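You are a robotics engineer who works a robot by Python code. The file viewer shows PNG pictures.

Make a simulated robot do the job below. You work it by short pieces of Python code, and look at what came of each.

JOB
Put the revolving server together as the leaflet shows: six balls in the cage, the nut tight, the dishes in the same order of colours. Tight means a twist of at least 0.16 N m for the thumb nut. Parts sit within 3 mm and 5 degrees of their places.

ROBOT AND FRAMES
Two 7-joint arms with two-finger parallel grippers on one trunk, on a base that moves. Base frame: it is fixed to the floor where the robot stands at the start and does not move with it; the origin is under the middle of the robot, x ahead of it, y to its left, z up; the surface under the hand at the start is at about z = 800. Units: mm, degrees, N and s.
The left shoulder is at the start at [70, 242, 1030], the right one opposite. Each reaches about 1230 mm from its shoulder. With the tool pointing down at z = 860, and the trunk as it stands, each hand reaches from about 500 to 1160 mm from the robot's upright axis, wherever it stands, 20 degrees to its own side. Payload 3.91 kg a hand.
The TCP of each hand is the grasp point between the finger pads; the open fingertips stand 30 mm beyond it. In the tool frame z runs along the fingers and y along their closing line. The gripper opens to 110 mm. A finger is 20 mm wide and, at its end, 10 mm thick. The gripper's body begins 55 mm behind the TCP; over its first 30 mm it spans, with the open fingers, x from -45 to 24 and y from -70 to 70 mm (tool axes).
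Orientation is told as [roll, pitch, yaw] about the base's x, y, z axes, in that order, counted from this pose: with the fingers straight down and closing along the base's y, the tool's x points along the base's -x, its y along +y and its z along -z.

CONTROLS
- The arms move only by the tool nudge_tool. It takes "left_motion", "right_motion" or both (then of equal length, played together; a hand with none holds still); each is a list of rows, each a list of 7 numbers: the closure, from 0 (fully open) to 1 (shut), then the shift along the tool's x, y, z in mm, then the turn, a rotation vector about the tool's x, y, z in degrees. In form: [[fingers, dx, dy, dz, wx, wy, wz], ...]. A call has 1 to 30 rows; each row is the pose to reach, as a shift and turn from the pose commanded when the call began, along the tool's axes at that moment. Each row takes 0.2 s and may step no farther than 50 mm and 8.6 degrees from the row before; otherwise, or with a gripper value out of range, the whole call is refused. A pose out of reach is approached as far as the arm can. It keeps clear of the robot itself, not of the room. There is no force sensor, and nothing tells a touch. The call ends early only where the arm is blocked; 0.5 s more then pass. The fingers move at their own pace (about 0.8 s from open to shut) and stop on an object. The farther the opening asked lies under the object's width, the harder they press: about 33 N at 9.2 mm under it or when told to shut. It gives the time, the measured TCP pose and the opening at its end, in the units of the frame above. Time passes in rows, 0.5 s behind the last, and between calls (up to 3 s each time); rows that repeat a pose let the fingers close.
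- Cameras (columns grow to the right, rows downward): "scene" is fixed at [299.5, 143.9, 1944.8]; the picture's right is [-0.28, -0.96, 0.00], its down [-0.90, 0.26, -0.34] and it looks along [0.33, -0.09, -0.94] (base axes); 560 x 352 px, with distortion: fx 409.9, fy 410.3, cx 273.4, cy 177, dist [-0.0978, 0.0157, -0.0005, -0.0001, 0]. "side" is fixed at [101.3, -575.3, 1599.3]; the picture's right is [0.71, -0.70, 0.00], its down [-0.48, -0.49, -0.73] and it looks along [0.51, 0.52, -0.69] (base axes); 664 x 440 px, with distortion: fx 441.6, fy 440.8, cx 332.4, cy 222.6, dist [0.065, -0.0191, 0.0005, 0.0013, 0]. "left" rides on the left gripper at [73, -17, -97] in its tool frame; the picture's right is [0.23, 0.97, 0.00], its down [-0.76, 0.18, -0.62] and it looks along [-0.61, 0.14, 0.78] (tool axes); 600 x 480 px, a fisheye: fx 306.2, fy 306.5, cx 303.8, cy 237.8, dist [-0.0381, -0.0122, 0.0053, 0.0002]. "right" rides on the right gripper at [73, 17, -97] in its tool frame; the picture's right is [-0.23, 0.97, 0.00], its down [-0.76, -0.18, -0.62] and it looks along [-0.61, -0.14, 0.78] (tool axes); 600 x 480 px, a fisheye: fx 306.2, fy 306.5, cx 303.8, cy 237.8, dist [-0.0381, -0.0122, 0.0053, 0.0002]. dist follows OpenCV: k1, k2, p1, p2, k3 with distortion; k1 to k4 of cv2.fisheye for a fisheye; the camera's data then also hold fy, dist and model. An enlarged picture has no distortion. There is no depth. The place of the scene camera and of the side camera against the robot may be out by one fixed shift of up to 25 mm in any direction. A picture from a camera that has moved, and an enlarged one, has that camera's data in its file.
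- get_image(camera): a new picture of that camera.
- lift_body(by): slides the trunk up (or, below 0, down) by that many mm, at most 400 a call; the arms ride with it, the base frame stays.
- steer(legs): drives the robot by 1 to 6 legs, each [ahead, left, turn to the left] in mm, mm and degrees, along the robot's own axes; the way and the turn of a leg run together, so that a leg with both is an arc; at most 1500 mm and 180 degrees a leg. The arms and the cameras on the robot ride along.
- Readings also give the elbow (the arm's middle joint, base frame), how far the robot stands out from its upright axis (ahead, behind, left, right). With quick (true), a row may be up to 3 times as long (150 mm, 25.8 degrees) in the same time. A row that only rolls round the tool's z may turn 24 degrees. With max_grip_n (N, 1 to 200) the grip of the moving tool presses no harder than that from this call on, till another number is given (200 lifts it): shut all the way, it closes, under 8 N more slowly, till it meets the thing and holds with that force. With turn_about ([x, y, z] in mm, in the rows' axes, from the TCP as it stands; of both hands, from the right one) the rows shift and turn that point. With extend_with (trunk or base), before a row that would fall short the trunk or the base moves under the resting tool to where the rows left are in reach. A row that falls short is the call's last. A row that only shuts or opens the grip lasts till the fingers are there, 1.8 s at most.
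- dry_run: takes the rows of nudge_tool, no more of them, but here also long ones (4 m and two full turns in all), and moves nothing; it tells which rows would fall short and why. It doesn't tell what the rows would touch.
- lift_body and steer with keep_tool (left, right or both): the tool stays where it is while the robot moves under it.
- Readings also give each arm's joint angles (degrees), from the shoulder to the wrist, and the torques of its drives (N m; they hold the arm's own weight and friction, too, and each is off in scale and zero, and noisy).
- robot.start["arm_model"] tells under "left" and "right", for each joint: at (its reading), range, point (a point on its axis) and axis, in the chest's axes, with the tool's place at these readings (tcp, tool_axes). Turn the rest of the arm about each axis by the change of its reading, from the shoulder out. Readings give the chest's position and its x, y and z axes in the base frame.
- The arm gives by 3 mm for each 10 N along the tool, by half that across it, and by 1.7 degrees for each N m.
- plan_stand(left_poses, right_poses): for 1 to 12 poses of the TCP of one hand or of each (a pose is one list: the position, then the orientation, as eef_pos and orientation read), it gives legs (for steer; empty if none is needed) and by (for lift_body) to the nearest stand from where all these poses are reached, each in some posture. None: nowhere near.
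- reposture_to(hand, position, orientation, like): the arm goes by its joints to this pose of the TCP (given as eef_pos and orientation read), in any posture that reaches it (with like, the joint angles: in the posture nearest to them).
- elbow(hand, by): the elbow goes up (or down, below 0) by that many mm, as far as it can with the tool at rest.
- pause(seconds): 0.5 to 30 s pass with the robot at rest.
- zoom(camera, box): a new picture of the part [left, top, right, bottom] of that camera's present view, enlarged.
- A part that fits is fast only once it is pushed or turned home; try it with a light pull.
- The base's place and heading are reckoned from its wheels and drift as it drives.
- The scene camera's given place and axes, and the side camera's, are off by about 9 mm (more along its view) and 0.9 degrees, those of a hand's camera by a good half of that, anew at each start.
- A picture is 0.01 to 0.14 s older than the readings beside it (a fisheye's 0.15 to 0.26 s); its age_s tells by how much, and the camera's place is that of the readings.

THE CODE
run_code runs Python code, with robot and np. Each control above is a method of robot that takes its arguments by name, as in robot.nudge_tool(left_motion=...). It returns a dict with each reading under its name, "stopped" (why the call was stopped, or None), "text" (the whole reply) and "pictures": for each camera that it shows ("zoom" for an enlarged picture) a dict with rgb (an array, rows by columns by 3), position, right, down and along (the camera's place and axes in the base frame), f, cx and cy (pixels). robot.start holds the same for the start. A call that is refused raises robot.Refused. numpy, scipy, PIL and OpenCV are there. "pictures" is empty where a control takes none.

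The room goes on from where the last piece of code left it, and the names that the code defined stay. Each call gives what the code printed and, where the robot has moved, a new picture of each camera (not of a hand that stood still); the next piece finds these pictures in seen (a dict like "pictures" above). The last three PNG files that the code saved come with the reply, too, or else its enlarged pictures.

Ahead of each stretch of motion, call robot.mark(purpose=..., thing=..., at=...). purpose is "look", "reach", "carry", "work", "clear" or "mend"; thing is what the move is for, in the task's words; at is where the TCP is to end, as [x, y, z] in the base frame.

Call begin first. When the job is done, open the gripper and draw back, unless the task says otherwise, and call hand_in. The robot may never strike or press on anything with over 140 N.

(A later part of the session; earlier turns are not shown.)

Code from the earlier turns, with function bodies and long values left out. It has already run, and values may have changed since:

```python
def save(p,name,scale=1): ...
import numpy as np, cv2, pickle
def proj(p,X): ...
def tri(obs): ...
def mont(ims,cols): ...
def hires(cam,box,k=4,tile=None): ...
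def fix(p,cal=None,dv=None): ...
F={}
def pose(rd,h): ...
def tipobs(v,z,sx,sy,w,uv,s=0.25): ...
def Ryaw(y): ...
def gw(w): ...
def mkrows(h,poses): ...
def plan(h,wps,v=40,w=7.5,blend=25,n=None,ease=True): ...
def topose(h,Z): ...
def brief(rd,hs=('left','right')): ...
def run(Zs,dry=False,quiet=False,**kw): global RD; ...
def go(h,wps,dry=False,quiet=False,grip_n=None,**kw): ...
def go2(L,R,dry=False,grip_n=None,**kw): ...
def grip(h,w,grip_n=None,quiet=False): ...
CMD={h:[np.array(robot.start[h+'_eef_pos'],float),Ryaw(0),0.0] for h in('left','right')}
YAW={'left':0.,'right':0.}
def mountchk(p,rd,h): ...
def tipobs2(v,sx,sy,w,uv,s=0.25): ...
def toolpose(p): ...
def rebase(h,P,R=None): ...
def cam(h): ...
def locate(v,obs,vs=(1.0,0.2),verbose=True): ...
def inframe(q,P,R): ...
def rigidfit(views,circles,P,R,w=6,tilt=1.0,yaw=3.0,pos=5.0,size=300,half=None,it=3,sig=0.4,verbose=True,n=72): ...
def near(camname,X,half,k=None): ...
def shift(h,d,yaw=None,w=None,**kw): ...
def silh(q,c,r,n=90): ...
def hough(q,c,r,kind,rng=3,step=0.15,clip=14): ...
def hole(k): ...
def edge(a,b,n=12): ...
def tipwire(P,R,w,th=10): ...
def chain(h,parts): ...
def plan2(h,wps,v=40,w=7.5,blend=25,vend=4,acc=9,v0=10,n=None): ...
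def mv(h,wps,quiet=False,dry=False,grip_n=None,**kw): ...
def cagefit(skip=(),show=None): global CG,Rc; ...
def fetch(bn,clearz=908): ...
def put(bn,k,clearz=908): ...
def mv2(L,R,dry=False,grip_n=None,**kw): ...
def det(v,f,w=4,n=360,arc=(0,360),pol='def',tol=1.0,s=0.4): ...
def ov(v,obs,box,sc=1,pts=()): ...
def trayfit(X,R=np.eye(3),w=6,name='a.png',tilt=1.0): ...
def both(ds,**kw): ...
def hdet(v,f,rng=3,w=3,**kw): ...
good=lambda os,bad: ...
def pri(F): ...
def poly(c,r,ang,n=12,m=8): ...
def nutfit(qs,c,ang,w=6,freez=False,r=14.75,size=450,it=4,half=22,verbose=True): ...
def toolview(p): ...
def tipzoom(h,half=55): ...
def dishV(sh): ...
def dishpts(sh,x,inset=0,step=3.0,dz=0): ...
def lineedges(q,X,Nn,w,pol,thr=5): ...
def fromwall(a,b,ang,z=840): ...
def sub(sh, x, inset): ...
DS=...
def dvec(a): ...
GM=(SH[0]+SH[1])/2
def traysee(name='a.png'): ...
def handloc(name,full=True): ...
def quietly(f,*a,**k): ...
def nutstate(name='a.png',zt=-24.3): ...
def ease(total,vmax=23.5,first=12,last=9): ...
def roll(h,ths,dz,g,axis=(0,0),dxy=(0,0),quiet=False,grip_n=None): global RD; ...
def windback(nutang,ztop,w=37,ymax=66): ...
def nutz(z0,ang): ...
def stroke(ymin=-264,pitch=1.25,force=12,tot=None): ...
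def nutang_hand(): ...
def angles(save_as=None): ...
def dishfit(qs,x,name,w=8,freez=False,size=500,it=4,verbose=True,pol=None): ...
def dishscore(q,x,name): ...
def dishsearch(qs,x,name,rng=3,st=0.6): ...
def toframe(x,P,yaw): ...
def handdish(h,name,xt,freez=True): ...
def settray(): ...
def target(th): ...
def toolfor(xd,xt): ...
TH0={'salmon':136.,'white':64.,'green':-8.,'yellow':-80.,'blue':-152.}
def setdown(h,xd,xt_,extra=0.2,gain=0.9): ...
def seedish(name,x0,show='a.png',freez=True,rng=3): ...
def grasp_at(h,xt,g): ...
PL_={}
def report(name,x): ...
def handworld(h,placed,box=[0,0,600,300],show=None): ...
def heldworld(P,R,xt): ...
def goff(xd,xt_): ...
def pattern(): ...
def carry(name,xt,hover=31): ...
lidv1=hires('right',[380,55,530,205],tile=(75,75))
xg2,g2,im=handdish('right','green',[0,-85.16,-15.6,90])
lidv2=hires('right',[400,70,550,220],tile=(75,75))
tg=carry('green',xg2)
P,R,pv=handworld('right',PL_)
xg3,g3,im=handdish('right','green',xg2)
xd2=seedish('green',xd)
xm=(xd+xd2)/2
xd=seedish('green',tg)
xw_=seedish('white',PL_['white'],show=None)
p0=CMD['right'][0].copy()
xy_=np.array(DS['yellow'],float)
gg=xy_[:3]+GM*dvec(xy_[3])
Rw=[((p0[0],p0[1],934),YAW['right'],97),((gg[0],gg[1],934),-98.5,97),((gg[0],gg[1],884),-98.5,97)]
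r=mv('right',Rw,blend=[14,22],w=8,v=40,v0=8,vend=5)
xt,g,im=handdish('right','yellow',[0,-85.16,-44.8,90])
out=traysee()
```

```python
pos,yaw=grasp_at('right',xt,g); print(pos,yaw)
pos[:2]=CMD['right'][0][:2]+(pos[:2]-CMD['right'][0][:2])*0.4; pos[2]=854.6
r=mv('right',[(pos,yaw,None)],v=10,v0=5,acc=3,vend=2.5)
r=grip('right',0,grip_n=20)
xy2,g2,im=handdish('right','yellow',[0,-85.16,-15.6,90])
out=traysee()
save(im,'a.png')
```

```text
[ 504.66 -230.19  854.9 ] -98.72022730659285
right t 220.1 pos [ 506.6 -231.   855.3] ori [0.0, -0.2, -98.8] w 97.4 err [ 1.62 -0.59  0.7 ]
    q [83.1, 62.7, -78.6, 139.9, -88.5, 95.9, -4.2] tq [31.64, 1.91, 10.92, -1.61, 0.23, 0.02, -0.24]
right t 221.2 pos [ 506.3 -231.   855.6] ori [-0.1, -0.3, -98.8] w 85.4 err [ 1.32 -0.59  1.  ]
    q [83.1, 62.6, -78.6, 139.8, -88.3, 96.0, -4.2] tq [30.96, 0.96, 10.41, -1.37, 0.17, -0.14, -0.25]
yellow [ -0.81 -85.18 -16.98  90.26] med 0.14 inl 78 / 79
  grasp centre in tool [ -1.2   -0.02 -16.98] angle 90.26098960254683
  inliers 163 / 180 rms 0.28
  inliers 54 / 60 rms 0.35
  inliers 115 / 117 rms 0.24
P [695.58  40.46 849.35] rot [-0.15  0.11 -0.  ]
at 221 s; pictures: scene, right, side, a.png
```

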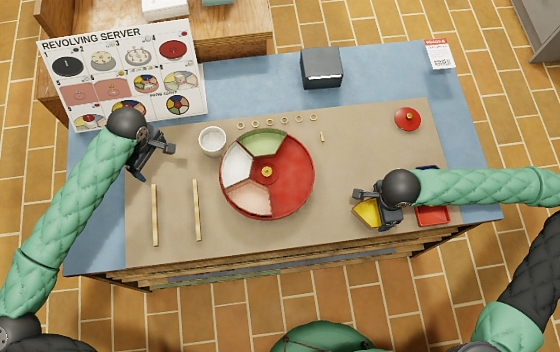

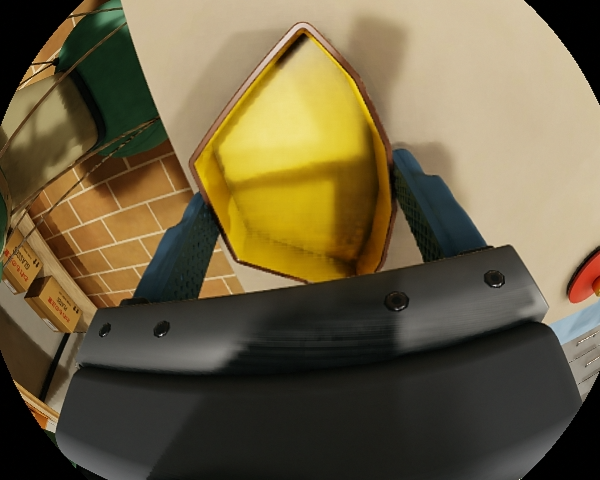

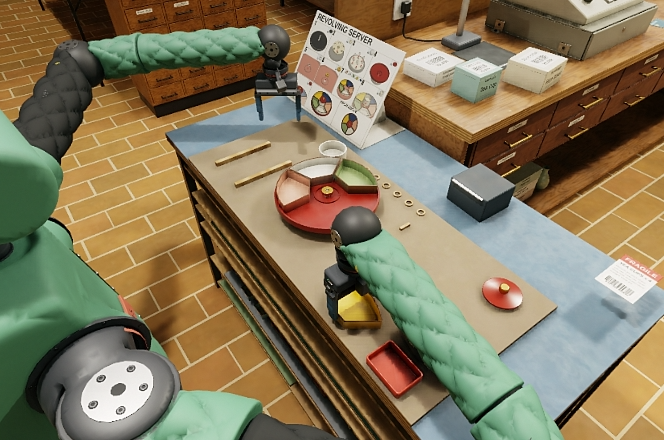

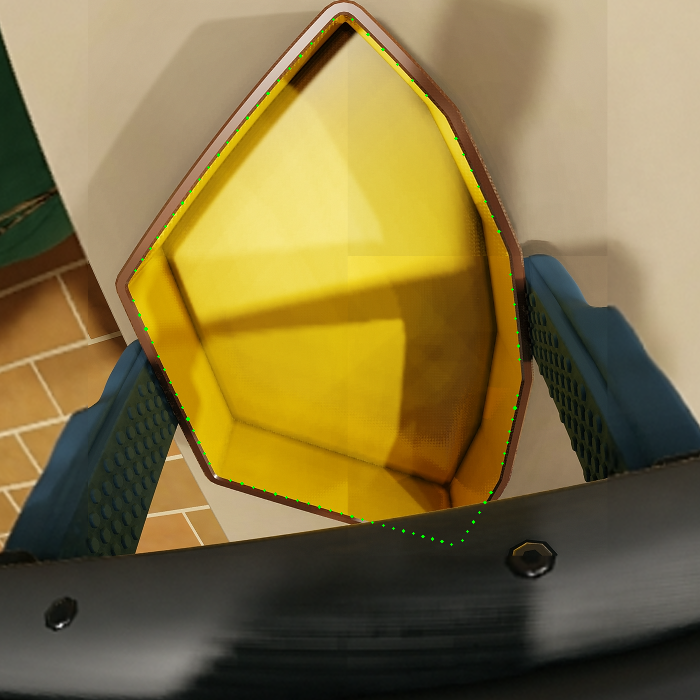

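```python
OFFR=np.array([-0.3,-0.4,0.5])
tg=carry('yellow',xy2)
robot.pause(seconds=0.5)
P,R,pv=handworld('right',PL_)
xy3,g3,im=handdish('right','yellow',xy2)
xd=heldworld(P,R,xy3); goff(xd,tg)
xd2=seedish('yellow',xd); goff(xd2,tg)
```

```text
every row is in reach
right t 225.2 pos [709.  -45.9 924. ] ori [-0.2, -0.2, -170.4] w 85.4 err [-0.33 -1.97 -0.32]
    q [92.0, 34.1, -81.6, 108.9, -85.6, 98.1, 65.5] tq [50.33, -1.17, 15.84, -2.28, 0.25, 0.01, -0.29]
dv [-1.57  0.3   0.07  0.01  0.03 -0.03] inl 255 / 278 tool [708.67 -45.77 925.26] [  -0.27   -0.14 -170.25] cmd [709.33 -43.93 924.32] -170.41824067516808
yellow [ -0.78 -85.19 -16.95  90.28] med 0.16 inl 78 / 79
  grasp centre in tool [ -1.18  -0.02 -16.95] angle 90.27544427008121
off radial 1.27 side -0.66 z 31.46 angle 0.18
yellow [694.9   38.63 908.33 -79.92] med 0.24 inl 106 / 118
off radial 1.03 side -0.59 z 31.50 angle 0.24
at 226 s; pictures: scene, right, side, a.png
```

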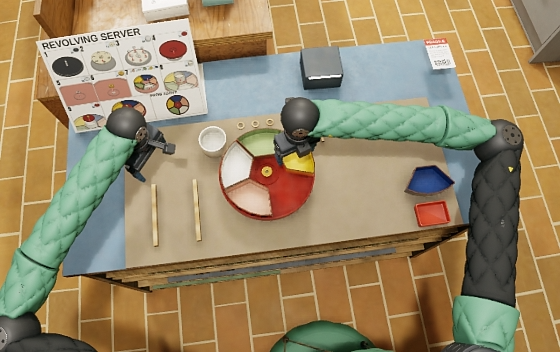

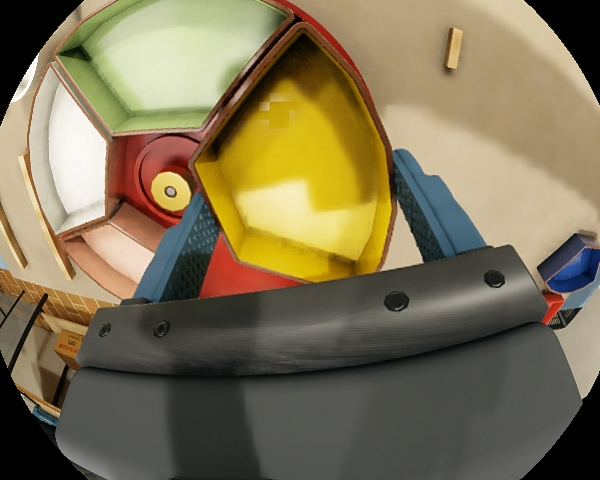

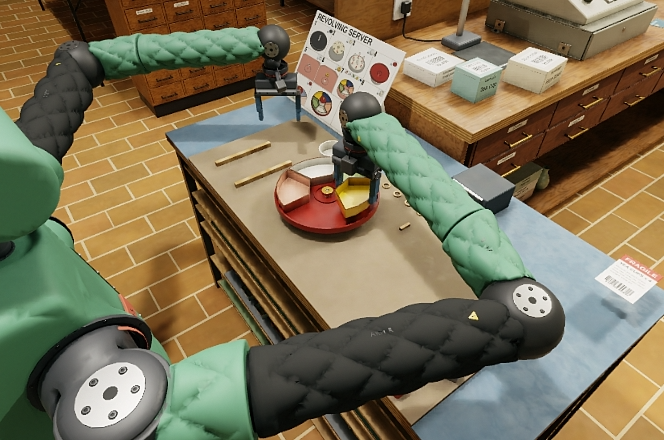

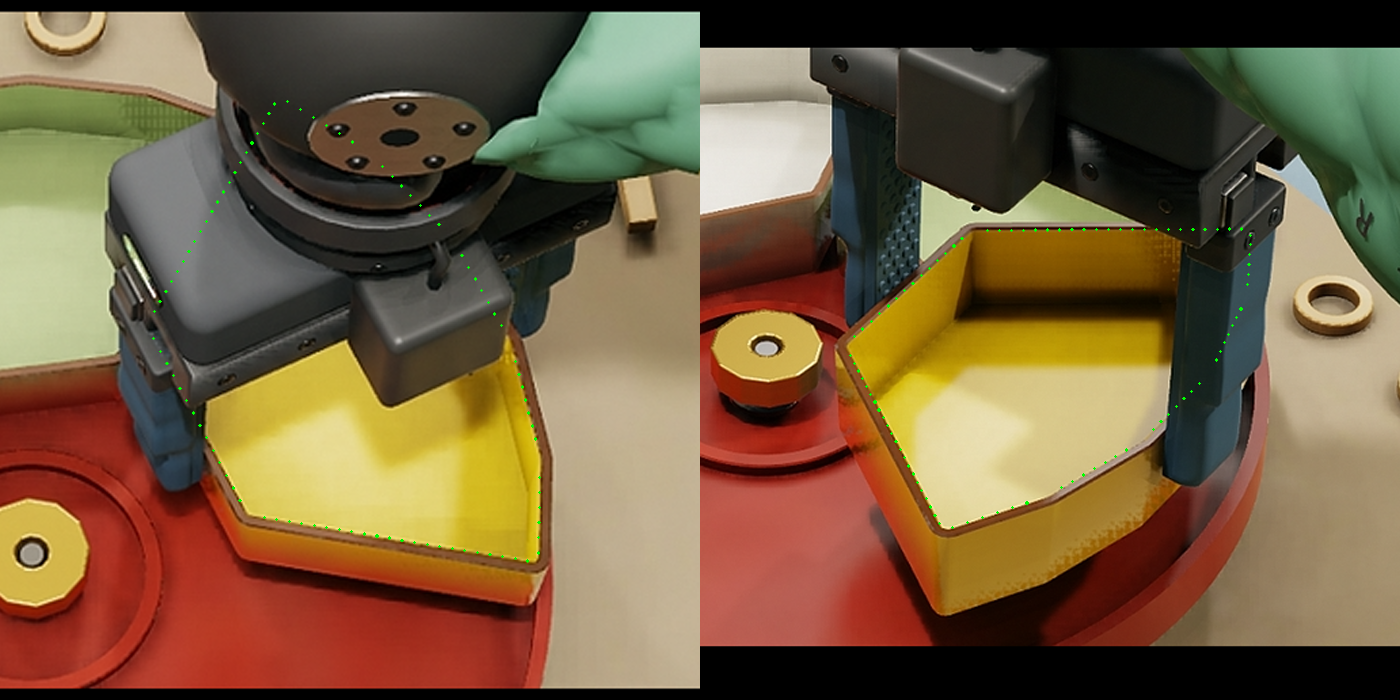

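```python
xm=(xd+xd2)/2
robot.mark(purpose='carry',thing='yellow dish',at=list(CMD['right'][0]+[0.2,0.6,-31.6]))
r=setdown('right',xm,tg,extra=0.15,gain=0.55)
xd=seedish('yellow',tg); goff(xd,tg); report('yellow',xd)
for k in PL_: report(k,seedish(k,PL_[k],show=None))
```

```text
correction [  0.42   1.24 -31.48] -0.21035547707097635
right t 228.0 pos [711.2 -42.9 895. ] ori [0.0, 0.0, -170.8] w 85.4 err [1.64 0.35 2.31]
    q [90.1, 34.1, -82.8, 109.3, -88.0, 96.6, 66.0] tq [49.23, -1.08, 13.92, -2.52, 0.11, -0.15, -0.32]
yellow [696.35  40.05 877.02 -80.32] med 0.13 inl 107 / 113
off radial -0.13 side 0.48 z 0.18 angle -0.17
yellow angle -80.32 radial 0.57 side 0.73 height 27.68
salmon [695.73  40.8  877.03 136.05] med 0.21 inl 174 / 182
salmon angle 136.05 radial 0.07 side -0.36 height 27.70
white [696.69  40.24 876.89  63.93] med 0.10 inl 153 / 158
white angle 63.93 radial 0.29 side -1.15 height 27.55
green [698.95  39.26 875.36  -8.52] med 0.12 inl 73 / 77
green angle -8.52 radial 3.57 side -0.71 height 26.02
at 228 s; pictures: scene, right, side, a.png
```

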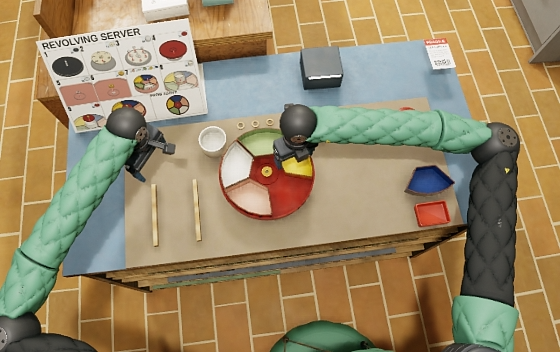

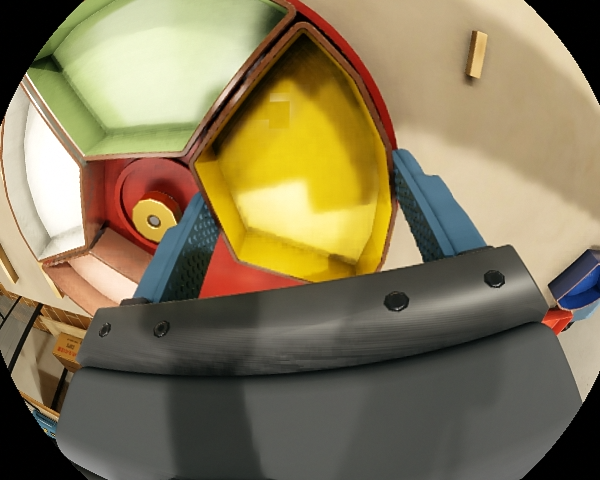

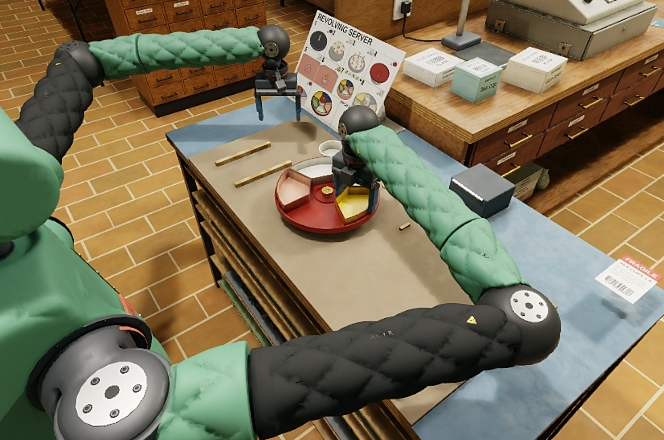

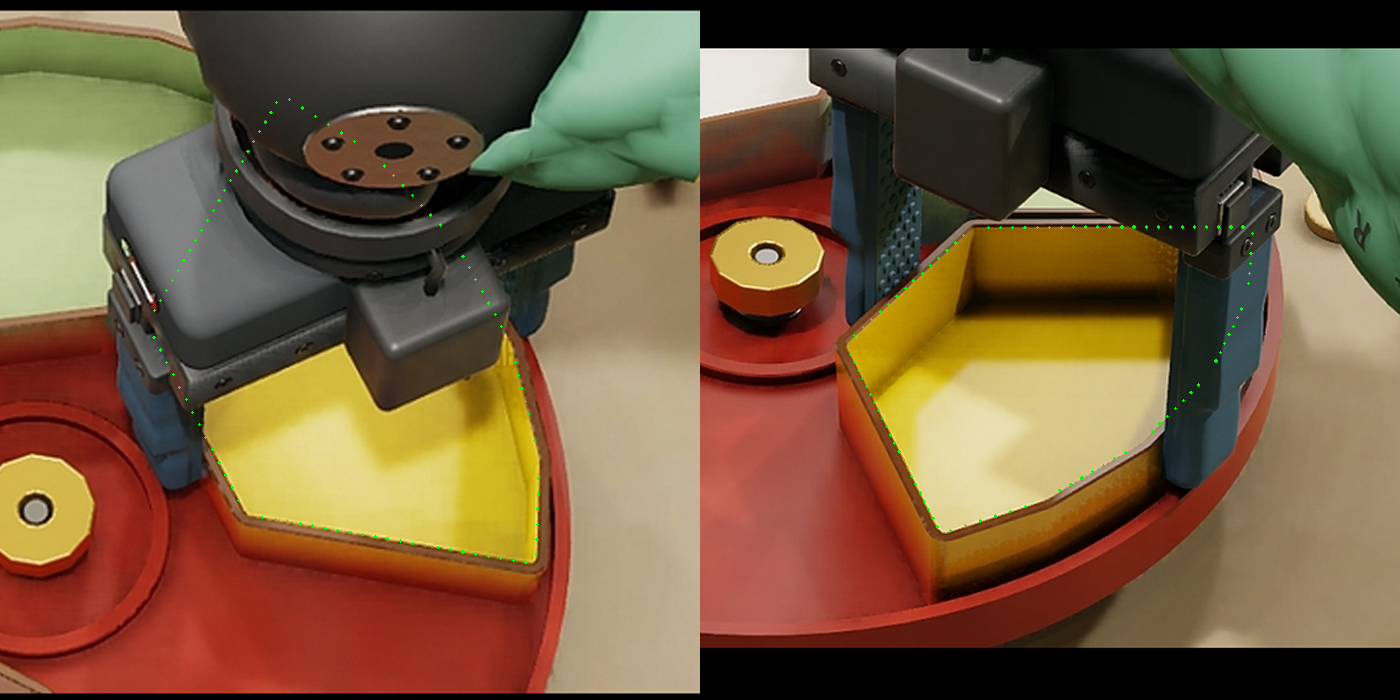

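```python
PL_['yellow']=xd.copy()
xb=np.array(DS['blue'],float); gg=xb[:3]+GM*dvec(xb[3]); print(gg)
z1=near('scene',[505,-395,830],85); z2=near('side',[505,-395,830],85)
ims=[]
for z in (z1,z2):
    q=fix(z); im=np.ascontiguousarray(z['rgb']).copy()
    for zz,c in ((824,(0,255,0)),(835,(255,255,0))):
        pts=[np.r_[(gg+a*dvec(xb[3])+b*dvec(xb[3]+90))[:2],zz] for a,b in((48,-10),(58,-10),(58,10),(48,10))]
        u=proj(q,np.array(pts)); cv2.polylines(im,[np.round(u).astype(np.int32)],True,c,1)
    ims.append(cv2.resize(im,None,fx=1.4,fy=1.4))
save(mont(ims,2),'a.png')
```

```text
[ 554.65 -406.06  839.16]
at 228 s; pictures: a.png
```

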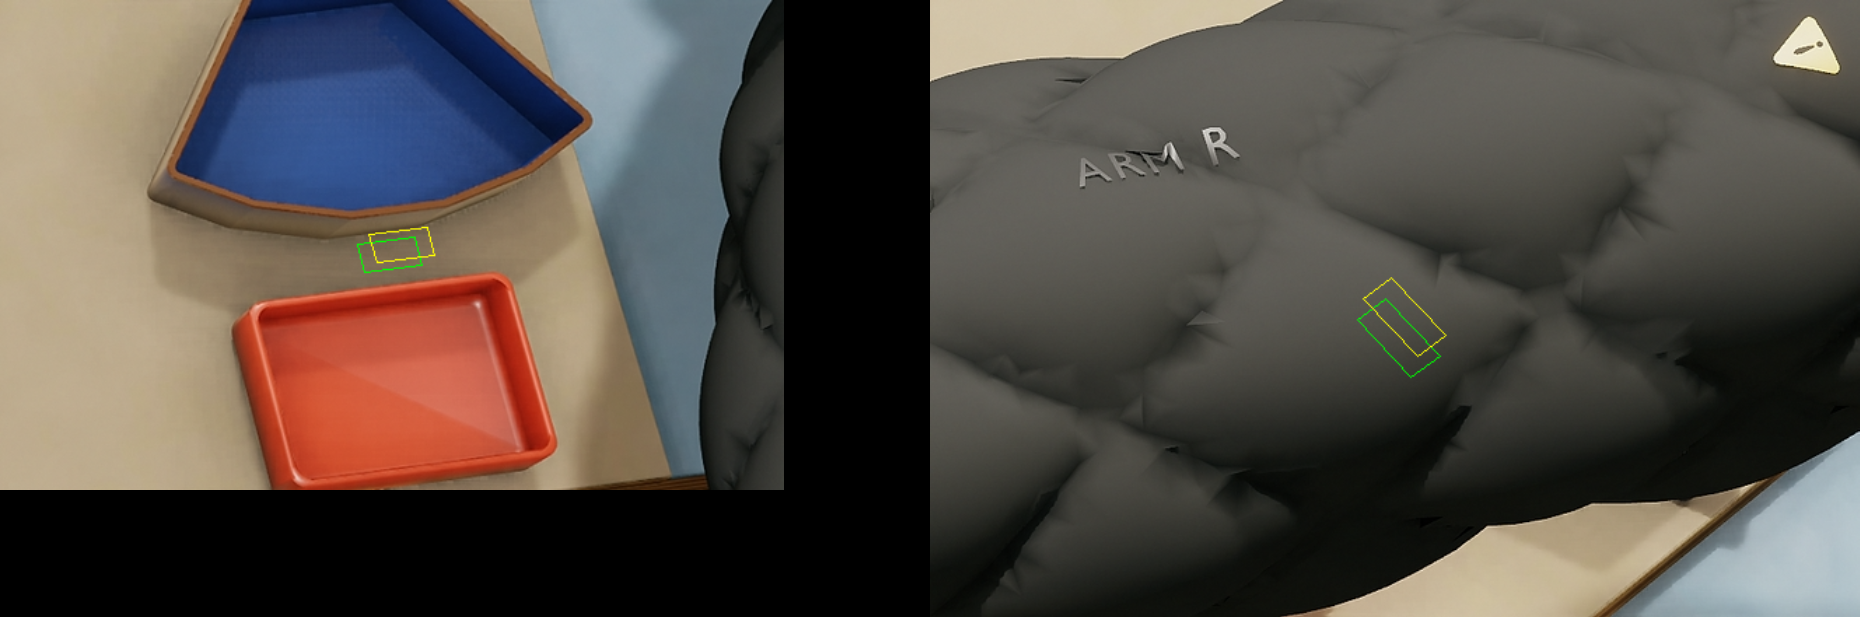

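```python
p0=CMD['right'][0].copy()
Rw=[((p0[0],p0[1],934),YAW['right'],97),((gg[0],gg[1],934),-98.5,96),((gg[0],gg[1],884),-98.5,96)]
r=mv('right',Rw,dry=True,blend=[14,22],w=8)
assert 'every row is in reach' in r['text']
robot.mark(purpose='clear',thing='yellow dish',at=[p0[0],p0[1],934])
r=grip('right',96)
Rw[0]=((p0[0],p0[1],934),YAW['right'],96)
robot.mark(purpose='reach',thing='blue dish',at=[gg[0],gg[1],854.5])
r=mv('right',Rw,blend=[14,22],w=8,v=40,v0=8,vend=5)
robot.pause(seconds=0.5)
xt,g,im=handdish('right','blue',[0,85.16,-44.8,270])
out=traysee(); Tp,TR=out[0],out[1]; settray()
for k in PL_:
    PL_[k]=seedish(k,PL_[k],show=None); report(k,PL_[k])
print(pattern())
save(im,'a.png')
```

```text
every row is in reach
right t 228.5 pos [711.  -42.6 894.5] ori [0.0, -0.1, -170.8] w 96.5 err [1.44 0.65 1.81]
    q [90.1, 34.1, -82.8, 109.2, -87.9, 96.6, 66.0] tq [50.04, -0.47, 14.87, -1.74, 0.24, 0.01, -0.25]
right t 232.9 pos [ 555.2 -406.6  883.4] ori [-0.2, 0.2, -98.9] w 96.5 err [ 0.55 -0.54 -0.6 ]
    q [83.5, 79.3, -75.9, 130.0, -86.0, 96.4, -30.5] tq [24.63, 1.91, 12.08, -2.21, 0.25, -0.07, -0.27]
blue [ -1.18  85.13 -43.95 270.05] med 0.17 inl 77 / 83
  grasp centre in tool [ -1.1   -0.04 -43.95] angle -89.94730172294544
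  inliers 142 / 166 rms 0.34
  inliers 75 / 85 rms 0.27
  inliers 108 / 111 rms 0.30
P [696.05  40.36 849.39] rot [-0.1   0.11 -0.  ]
salmon [695.48  41.03 877.07 136.05] med 0.19 inl 175 / 181
salmon angle 136.05 radial 0.88 side -0.09 height 27.68
white [696.45  40.4  876.77  63.88] med 0.14 inl 177 / 181
white angle 63.88 radial 0.21 side -0.35 height 27.38
green [698.15  39.42 876.72  -8.41] med 0.29 inl 153 / 171
green angle -8.41 radial 2.21 side -0.62 height 27.33
yellow [696.18  40.18 876.93 -80.35] med 0.13 inl 177 / 178
yellow angle -80.35 radial 0.20 side 0.10 height 27.54
-0.3643124216858311
at 233 s; pictures: scene, right, side, a.png
```

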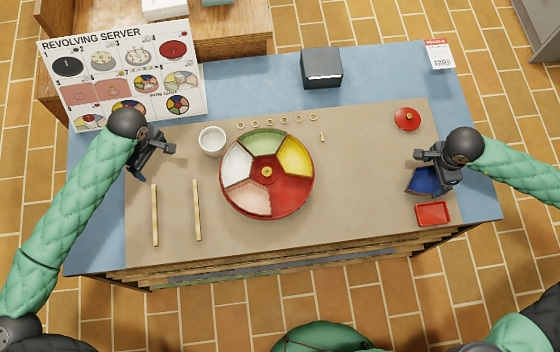

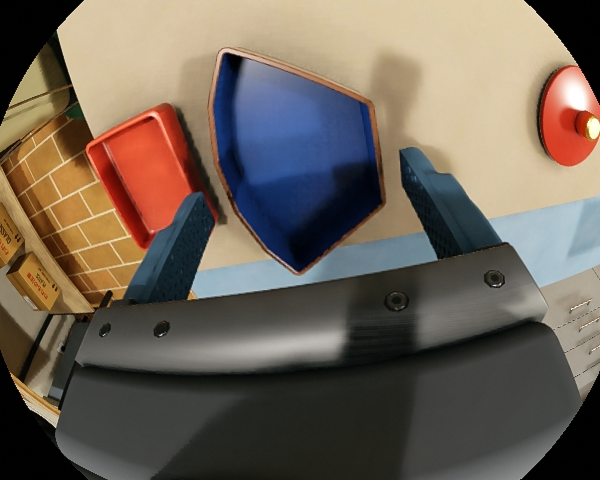

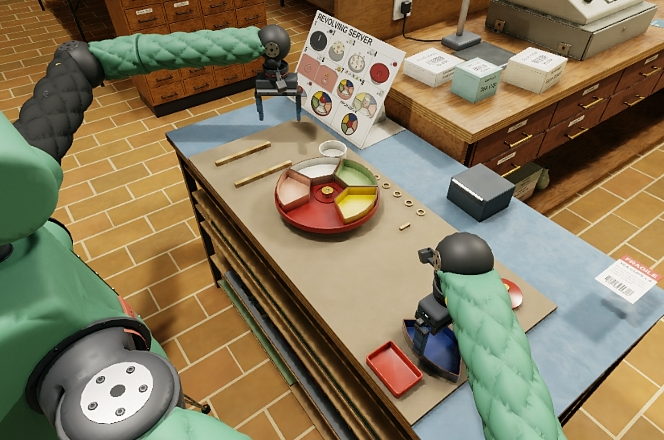

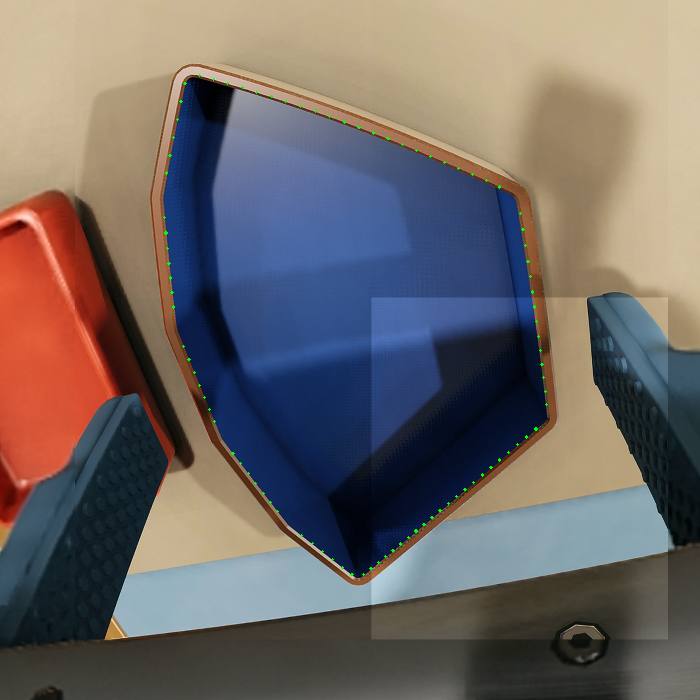

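```python
p=hires('right',[75,75,275,275],tile=(100,100)); q=toolview(p)
im=np.ascontiguousarray(p['rgb']).copy(); print(im.shape)
for zz,c in ((-59.5,(0,255,0)),(-49,(255,255,0))):
    pts=np.array([[-60,-58.5,zz],[60,-58.5,zz]]); pts=np.linspace(pts[0],pts[1],30)
    u=proj(q,pts); cv2.polylines(im,[np.round(u).astype(np.int32)],False,c,2)
ys,xs_=np.nonzero(im.sum(2)>0); save(im[ys.min():ys.max(),xs_.min():xs_.max()][:1400,:1400] if False else cv2.resize(im,None,fx=1000/max(im.shape),fy=1000/max(im.shape)),'a.png')
```

```text
(1920, 2400, 3)
at 233 s; pictures: a.png
```

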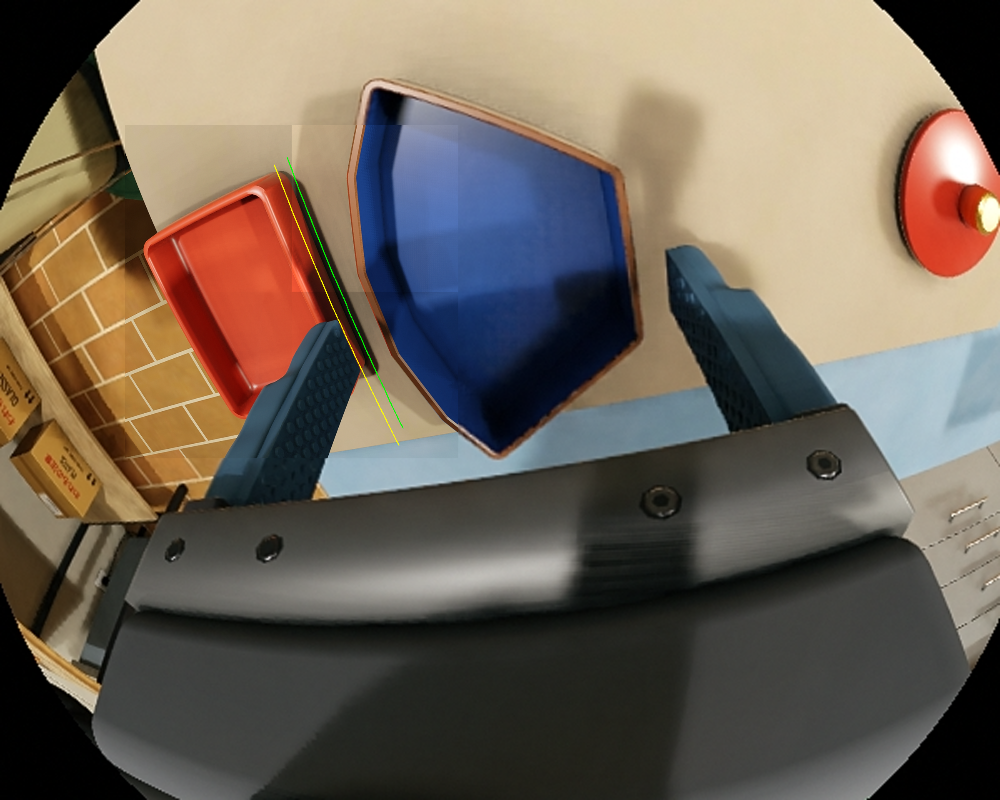

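```python
pos,yaw=grasp_at('right',xt,g); print(pos,yaw)
pos[:2]=CMD['right'][0][:2]+(pos[:2]-CMD['right'][0][:2])*0.4; pos[2]=855.0
r=mv('right',[(pos,yaw,None)],v=10,v0=5,acc=3,vend=2.5)
r=grip('right',0,grip_n=20)
xb2,g2,im=handdish('right','blue',[0,85.16,-15.6,270])
out=traysee()
save(im,'a.png')
```

```text
[ 554.75 -405.18  855.65] -98.44730172294544
right t 234.8 pos [ 555.7 -405.2  857.3] ori [-0.2, 0.2, -98.8] w 96.5 err [1.01 0.51 2.3 ]
    q [81.2, 79.4, -77.0, 130.3, -88.5, 94.1, -30.5] tq [24.96, 4.2, 12.11, -1.87, 0.21, -0.01, -0.21]
right t 235.9 pos [ 555.5 -405.3  856.8] ori [0.0, 0.1, -98.3] w 85.5 err [0.81 0.41 1.8 ]
    q [81.1, 79.5, -76.9, 130.4, -88.7, 93.9, -30.9] tq [25.08, 4.24, 13.16, -2.05, 0.4, -0.01, -0.28]
blue [  0.37  85.34 -15.94 269.47] med 0.31 inl 63 / 69
  grasp centre in tool [ -0.42   0.19 -15.94] angle -90.53026653260014
  inliers 145 / 165 rms 0.36
  inliers 75 / 84 rms 0.29
  inliers 108 / 111 rms 0.30
P [696.08  40.38 849.38] rot [-0.1   0.11 -0.  ]
at 236 s; pictures: scene, right, side, a.png
```

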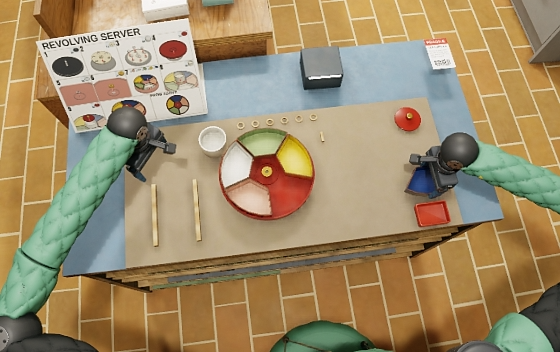

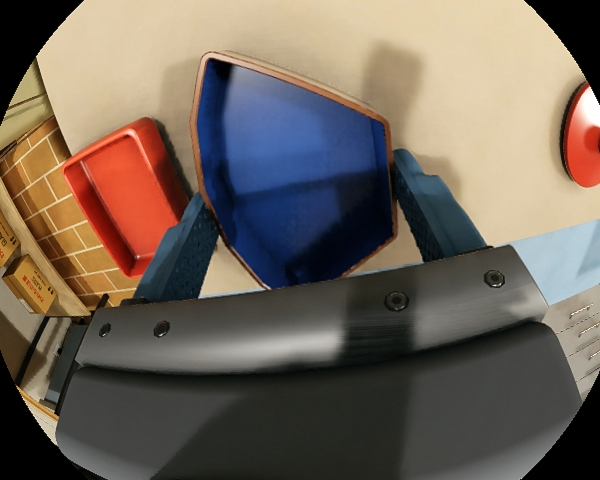

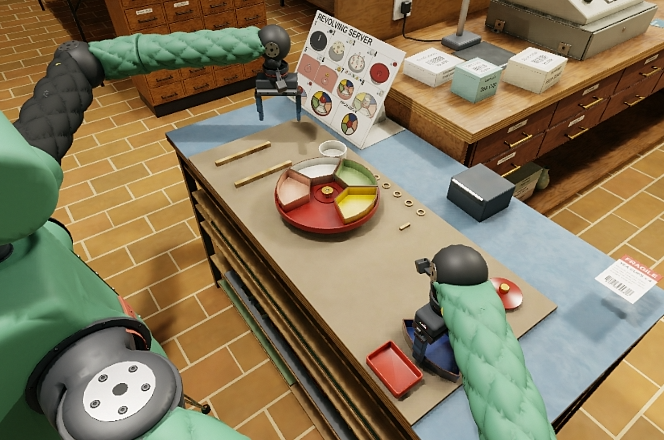

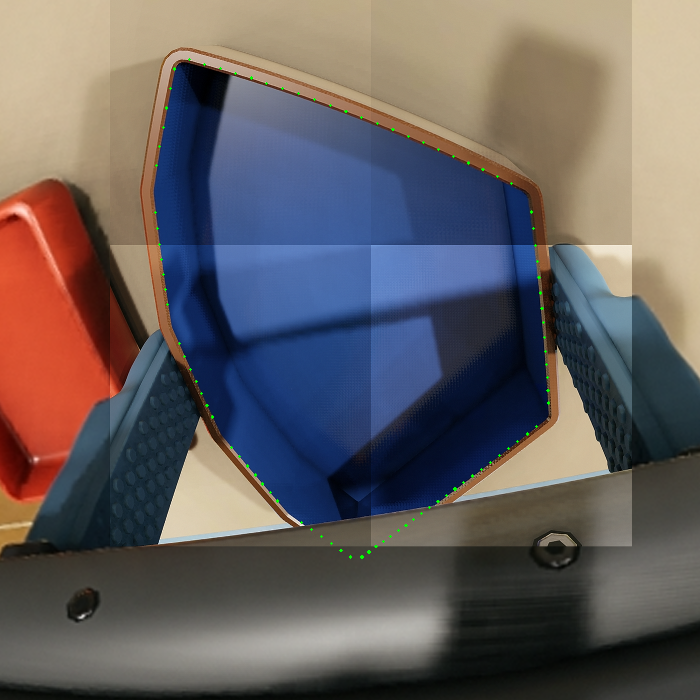

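```python
OFFR=np.array([-0.5,-0.9,0.6]); TH0['blue']=-151.82
tg=carry('blue',xb2); TH0['blue']=-152
robot.pause(seconds=0.5)
P,R,pv=handworld('right',PL_)
xb3,g3,im=handdish('right','blue',xb2)
xd=heldworld(P,R,xb3); goff(xd,tg)
xd2=seedish('blue',xd); goff(xd2,tg)
```

```text
every row is in reach
right t 240.6 pos [622.   -0.7 923.4] ori [0.0, -0.3, -61.9] w 85.5 err [ 1.35 -1.43  0.17]
    q [91.1, 31.2, -79.6, 118.1, -84.7, 99.3, -30.9] tq [47.55, -1.01, 14.27, -2.92, 0.27, 0.05, -0.2]
dv [-0.07 -1.21  0.44  0.04  0.15 -0.03] inl 205 / 227 tool [621.16  -0.85 923.95] [ -0.05  -0.22 -61.81] cmd [620.65   0.73 923.23] -61.654045889085694
blue [  0.32  85.38 -15.9  269.49] med 0.33 inl 63 / 64
  grasp centre in tool [ -0.43   0.22 -15.9 ] angle -90.50777590332103
off radial -0.59 side 1.13 z 31.17 angle -0.13
blue [ 696.07   39.95  907.68 -151.27] med 0.71 inl 84 / 131
off radial -0.54 side 1.72 z 30.79 angle 0.91
at 241 s; pictures: scene, right, side, a.png
```

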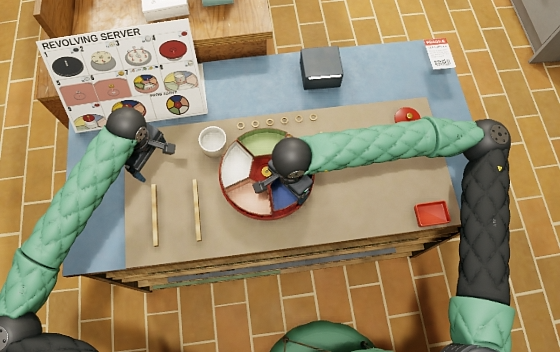

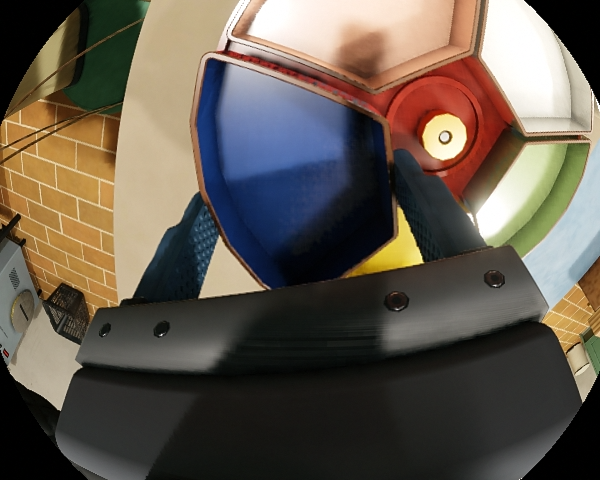

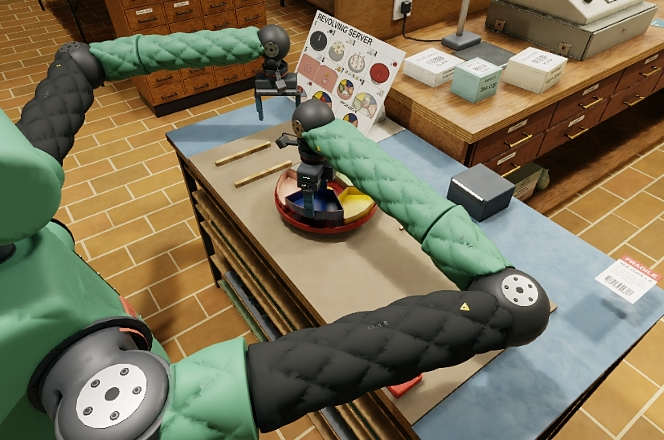

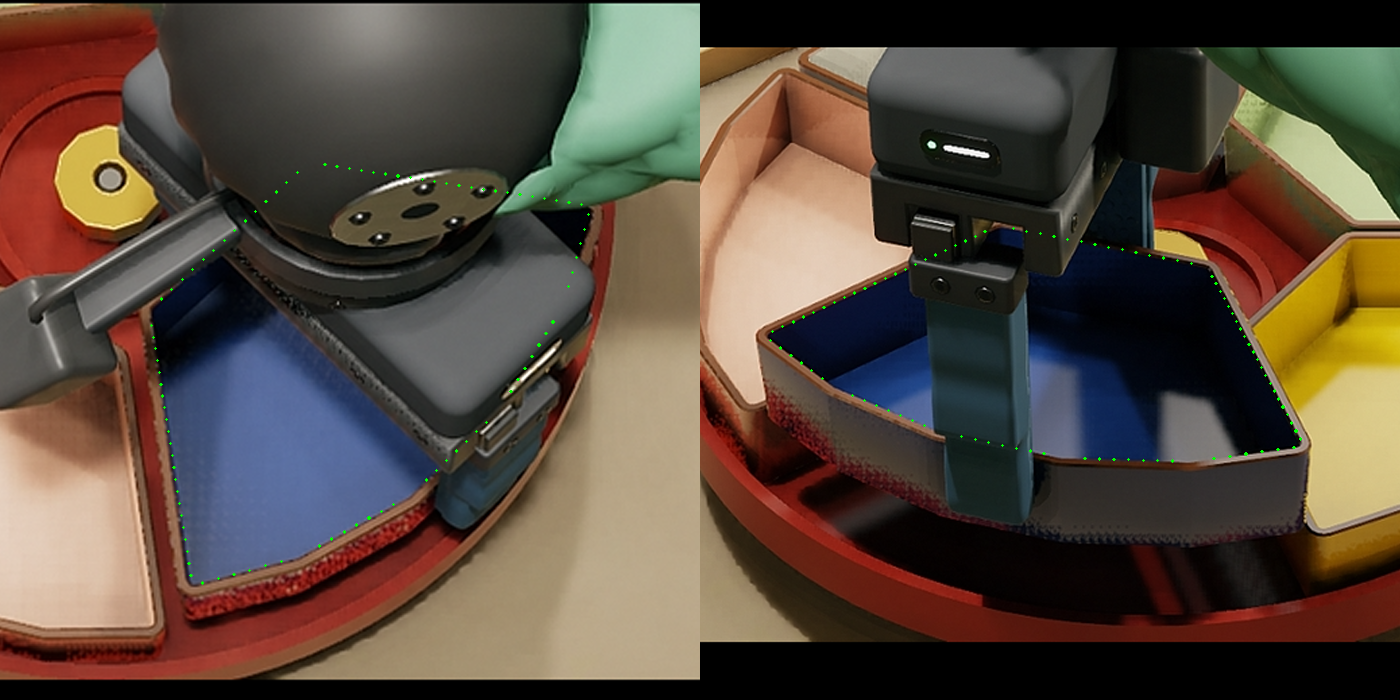

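```python
robot.mark(purpose='carry',thing='blue dish',at=list(CMD['right'][0]+[-0.6,0.5,-31.3]))
r=setdown('right',xd,tg,extra=0.15,gain=0.6)
xd=seedish('blue',tg); goff(xd,tg); report('blue',xd)
for k in PL_: report(k,seedish(k,PL_[k],show=None))
```

```text
correction [ -1.05   0.72 -31.17] 0.13228627512020807
right t 243.3 pos [620.7   0.7 893.8] ori [-0.1, -0.2, -61.4] w 85.5 err [ 0.68 -0.47  1.89]
    q [89.1, 31.3, -80.9, 118.6, -87.1, 98.0, -31.2] tq [46.51, 0.04, 13.78, -1.47, 0.23, 0.09, -0.31]
blue [ 694.2    41.57  877.16 -151.  ] med 0.71 inl 83 / 127
off radial 0.35 side -0.17 z 0.28 angle 1.19
blue angle -151.00 radial 1.03 side -1.96 height 27.78
salmon [695.13  41.12 876.81 135.58] med 0.25 inl 142 / 150
salmon angle 135.58 radial 1.19 side 0.10 height 27.42
white [695.93  40.45 877.1   63.51] med 0.11 inl 106 / 113
white angle 63.51 radial 0.03 side 0.15 height 27.71
green [699.53  39.09 872.86  -8.81] med 0.15 inl 86 / 88
green angle -8.81 radial 3.63 side -0.73 height 23.48
yellow [692.04  38.75 878.03 -80.69] med 0.25 inl 52 / 70
yellow angle -80.69 radial 0.94 side -4.22 height 28.65
at 243 s; pictures: scene, right, side, a.png
```

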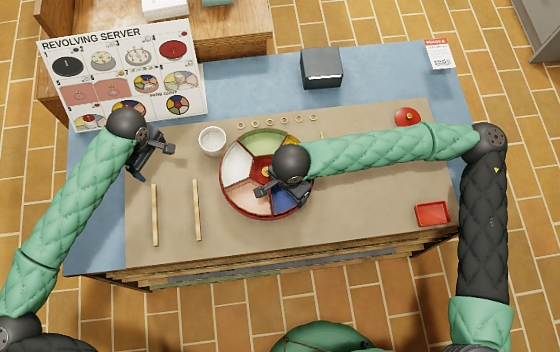

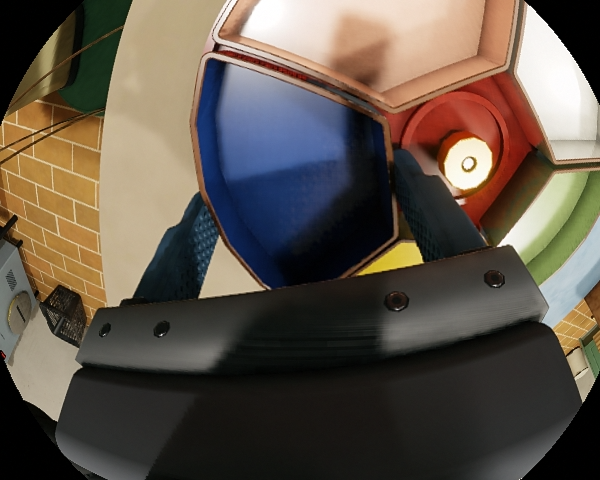

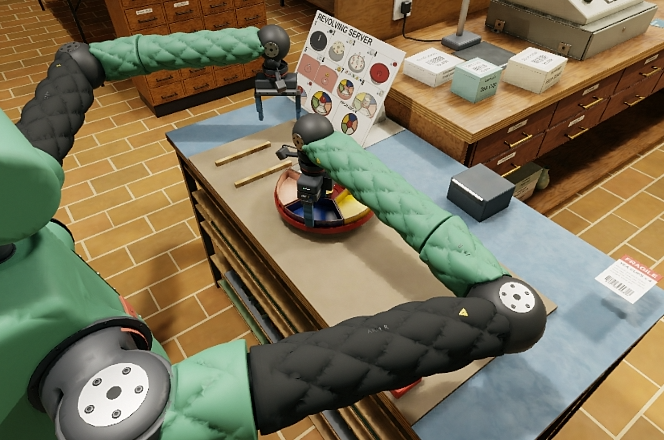

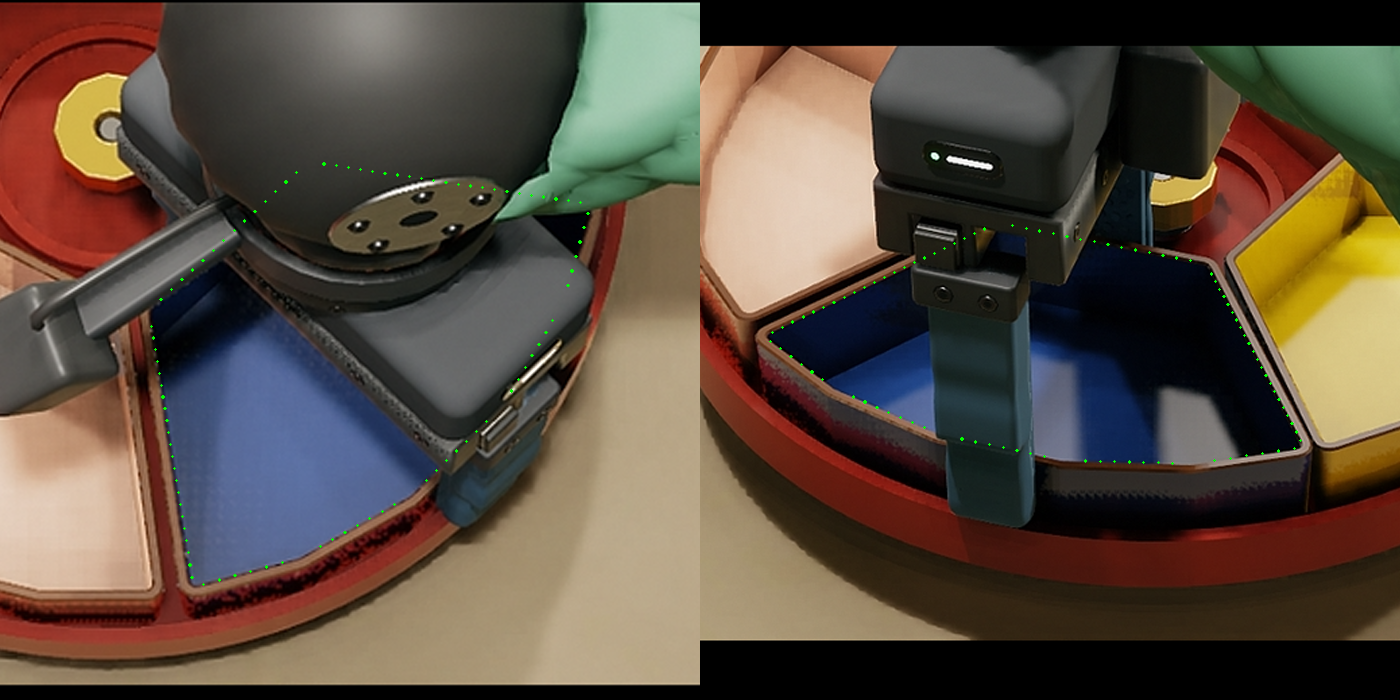

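```python
PL_['blue']=xd.copy()
z1=near('scene',[763,-430.5,825],55); z2=near('side',[763,-430.5,825],55); z3=near('scene',[837.7,164.2,850],60); z4=near('side',[837.7,164.2,850],60)
a=lidv1['rgb'][55*4:205*4,380*4:530*4]; b=lidv2['rgb'][70*4:220*4,400*4:550*4]
rs=lambda im:cv2.resize(im,None,fx=600/max(im.shape),fy=600/max(im.shape),interpolation=cv2.INTER_CUBIC)
save(mont([rs(z1['rgb']),rs(z2['rgb']),rs(a),rs(b),rs(z3['rgb']),rs(z4['rgb'])],3),'a.png')
print({k:v for k,v in F.items() if 'cup' in k or 'lid' in k or 'knob' in k})
```

```text
{'knob': array([ 761.48, -429.89,  841.5 ]), 'cupO': array([837.73, 164.19, 863.65,  40.03]), 'cupI': array([837.73, 164.19, 863.65,  36.65]), 'lid': array([ 761.69, -429.93,  820.74,   41.28])}
at 243 s; pictures: a.png
```

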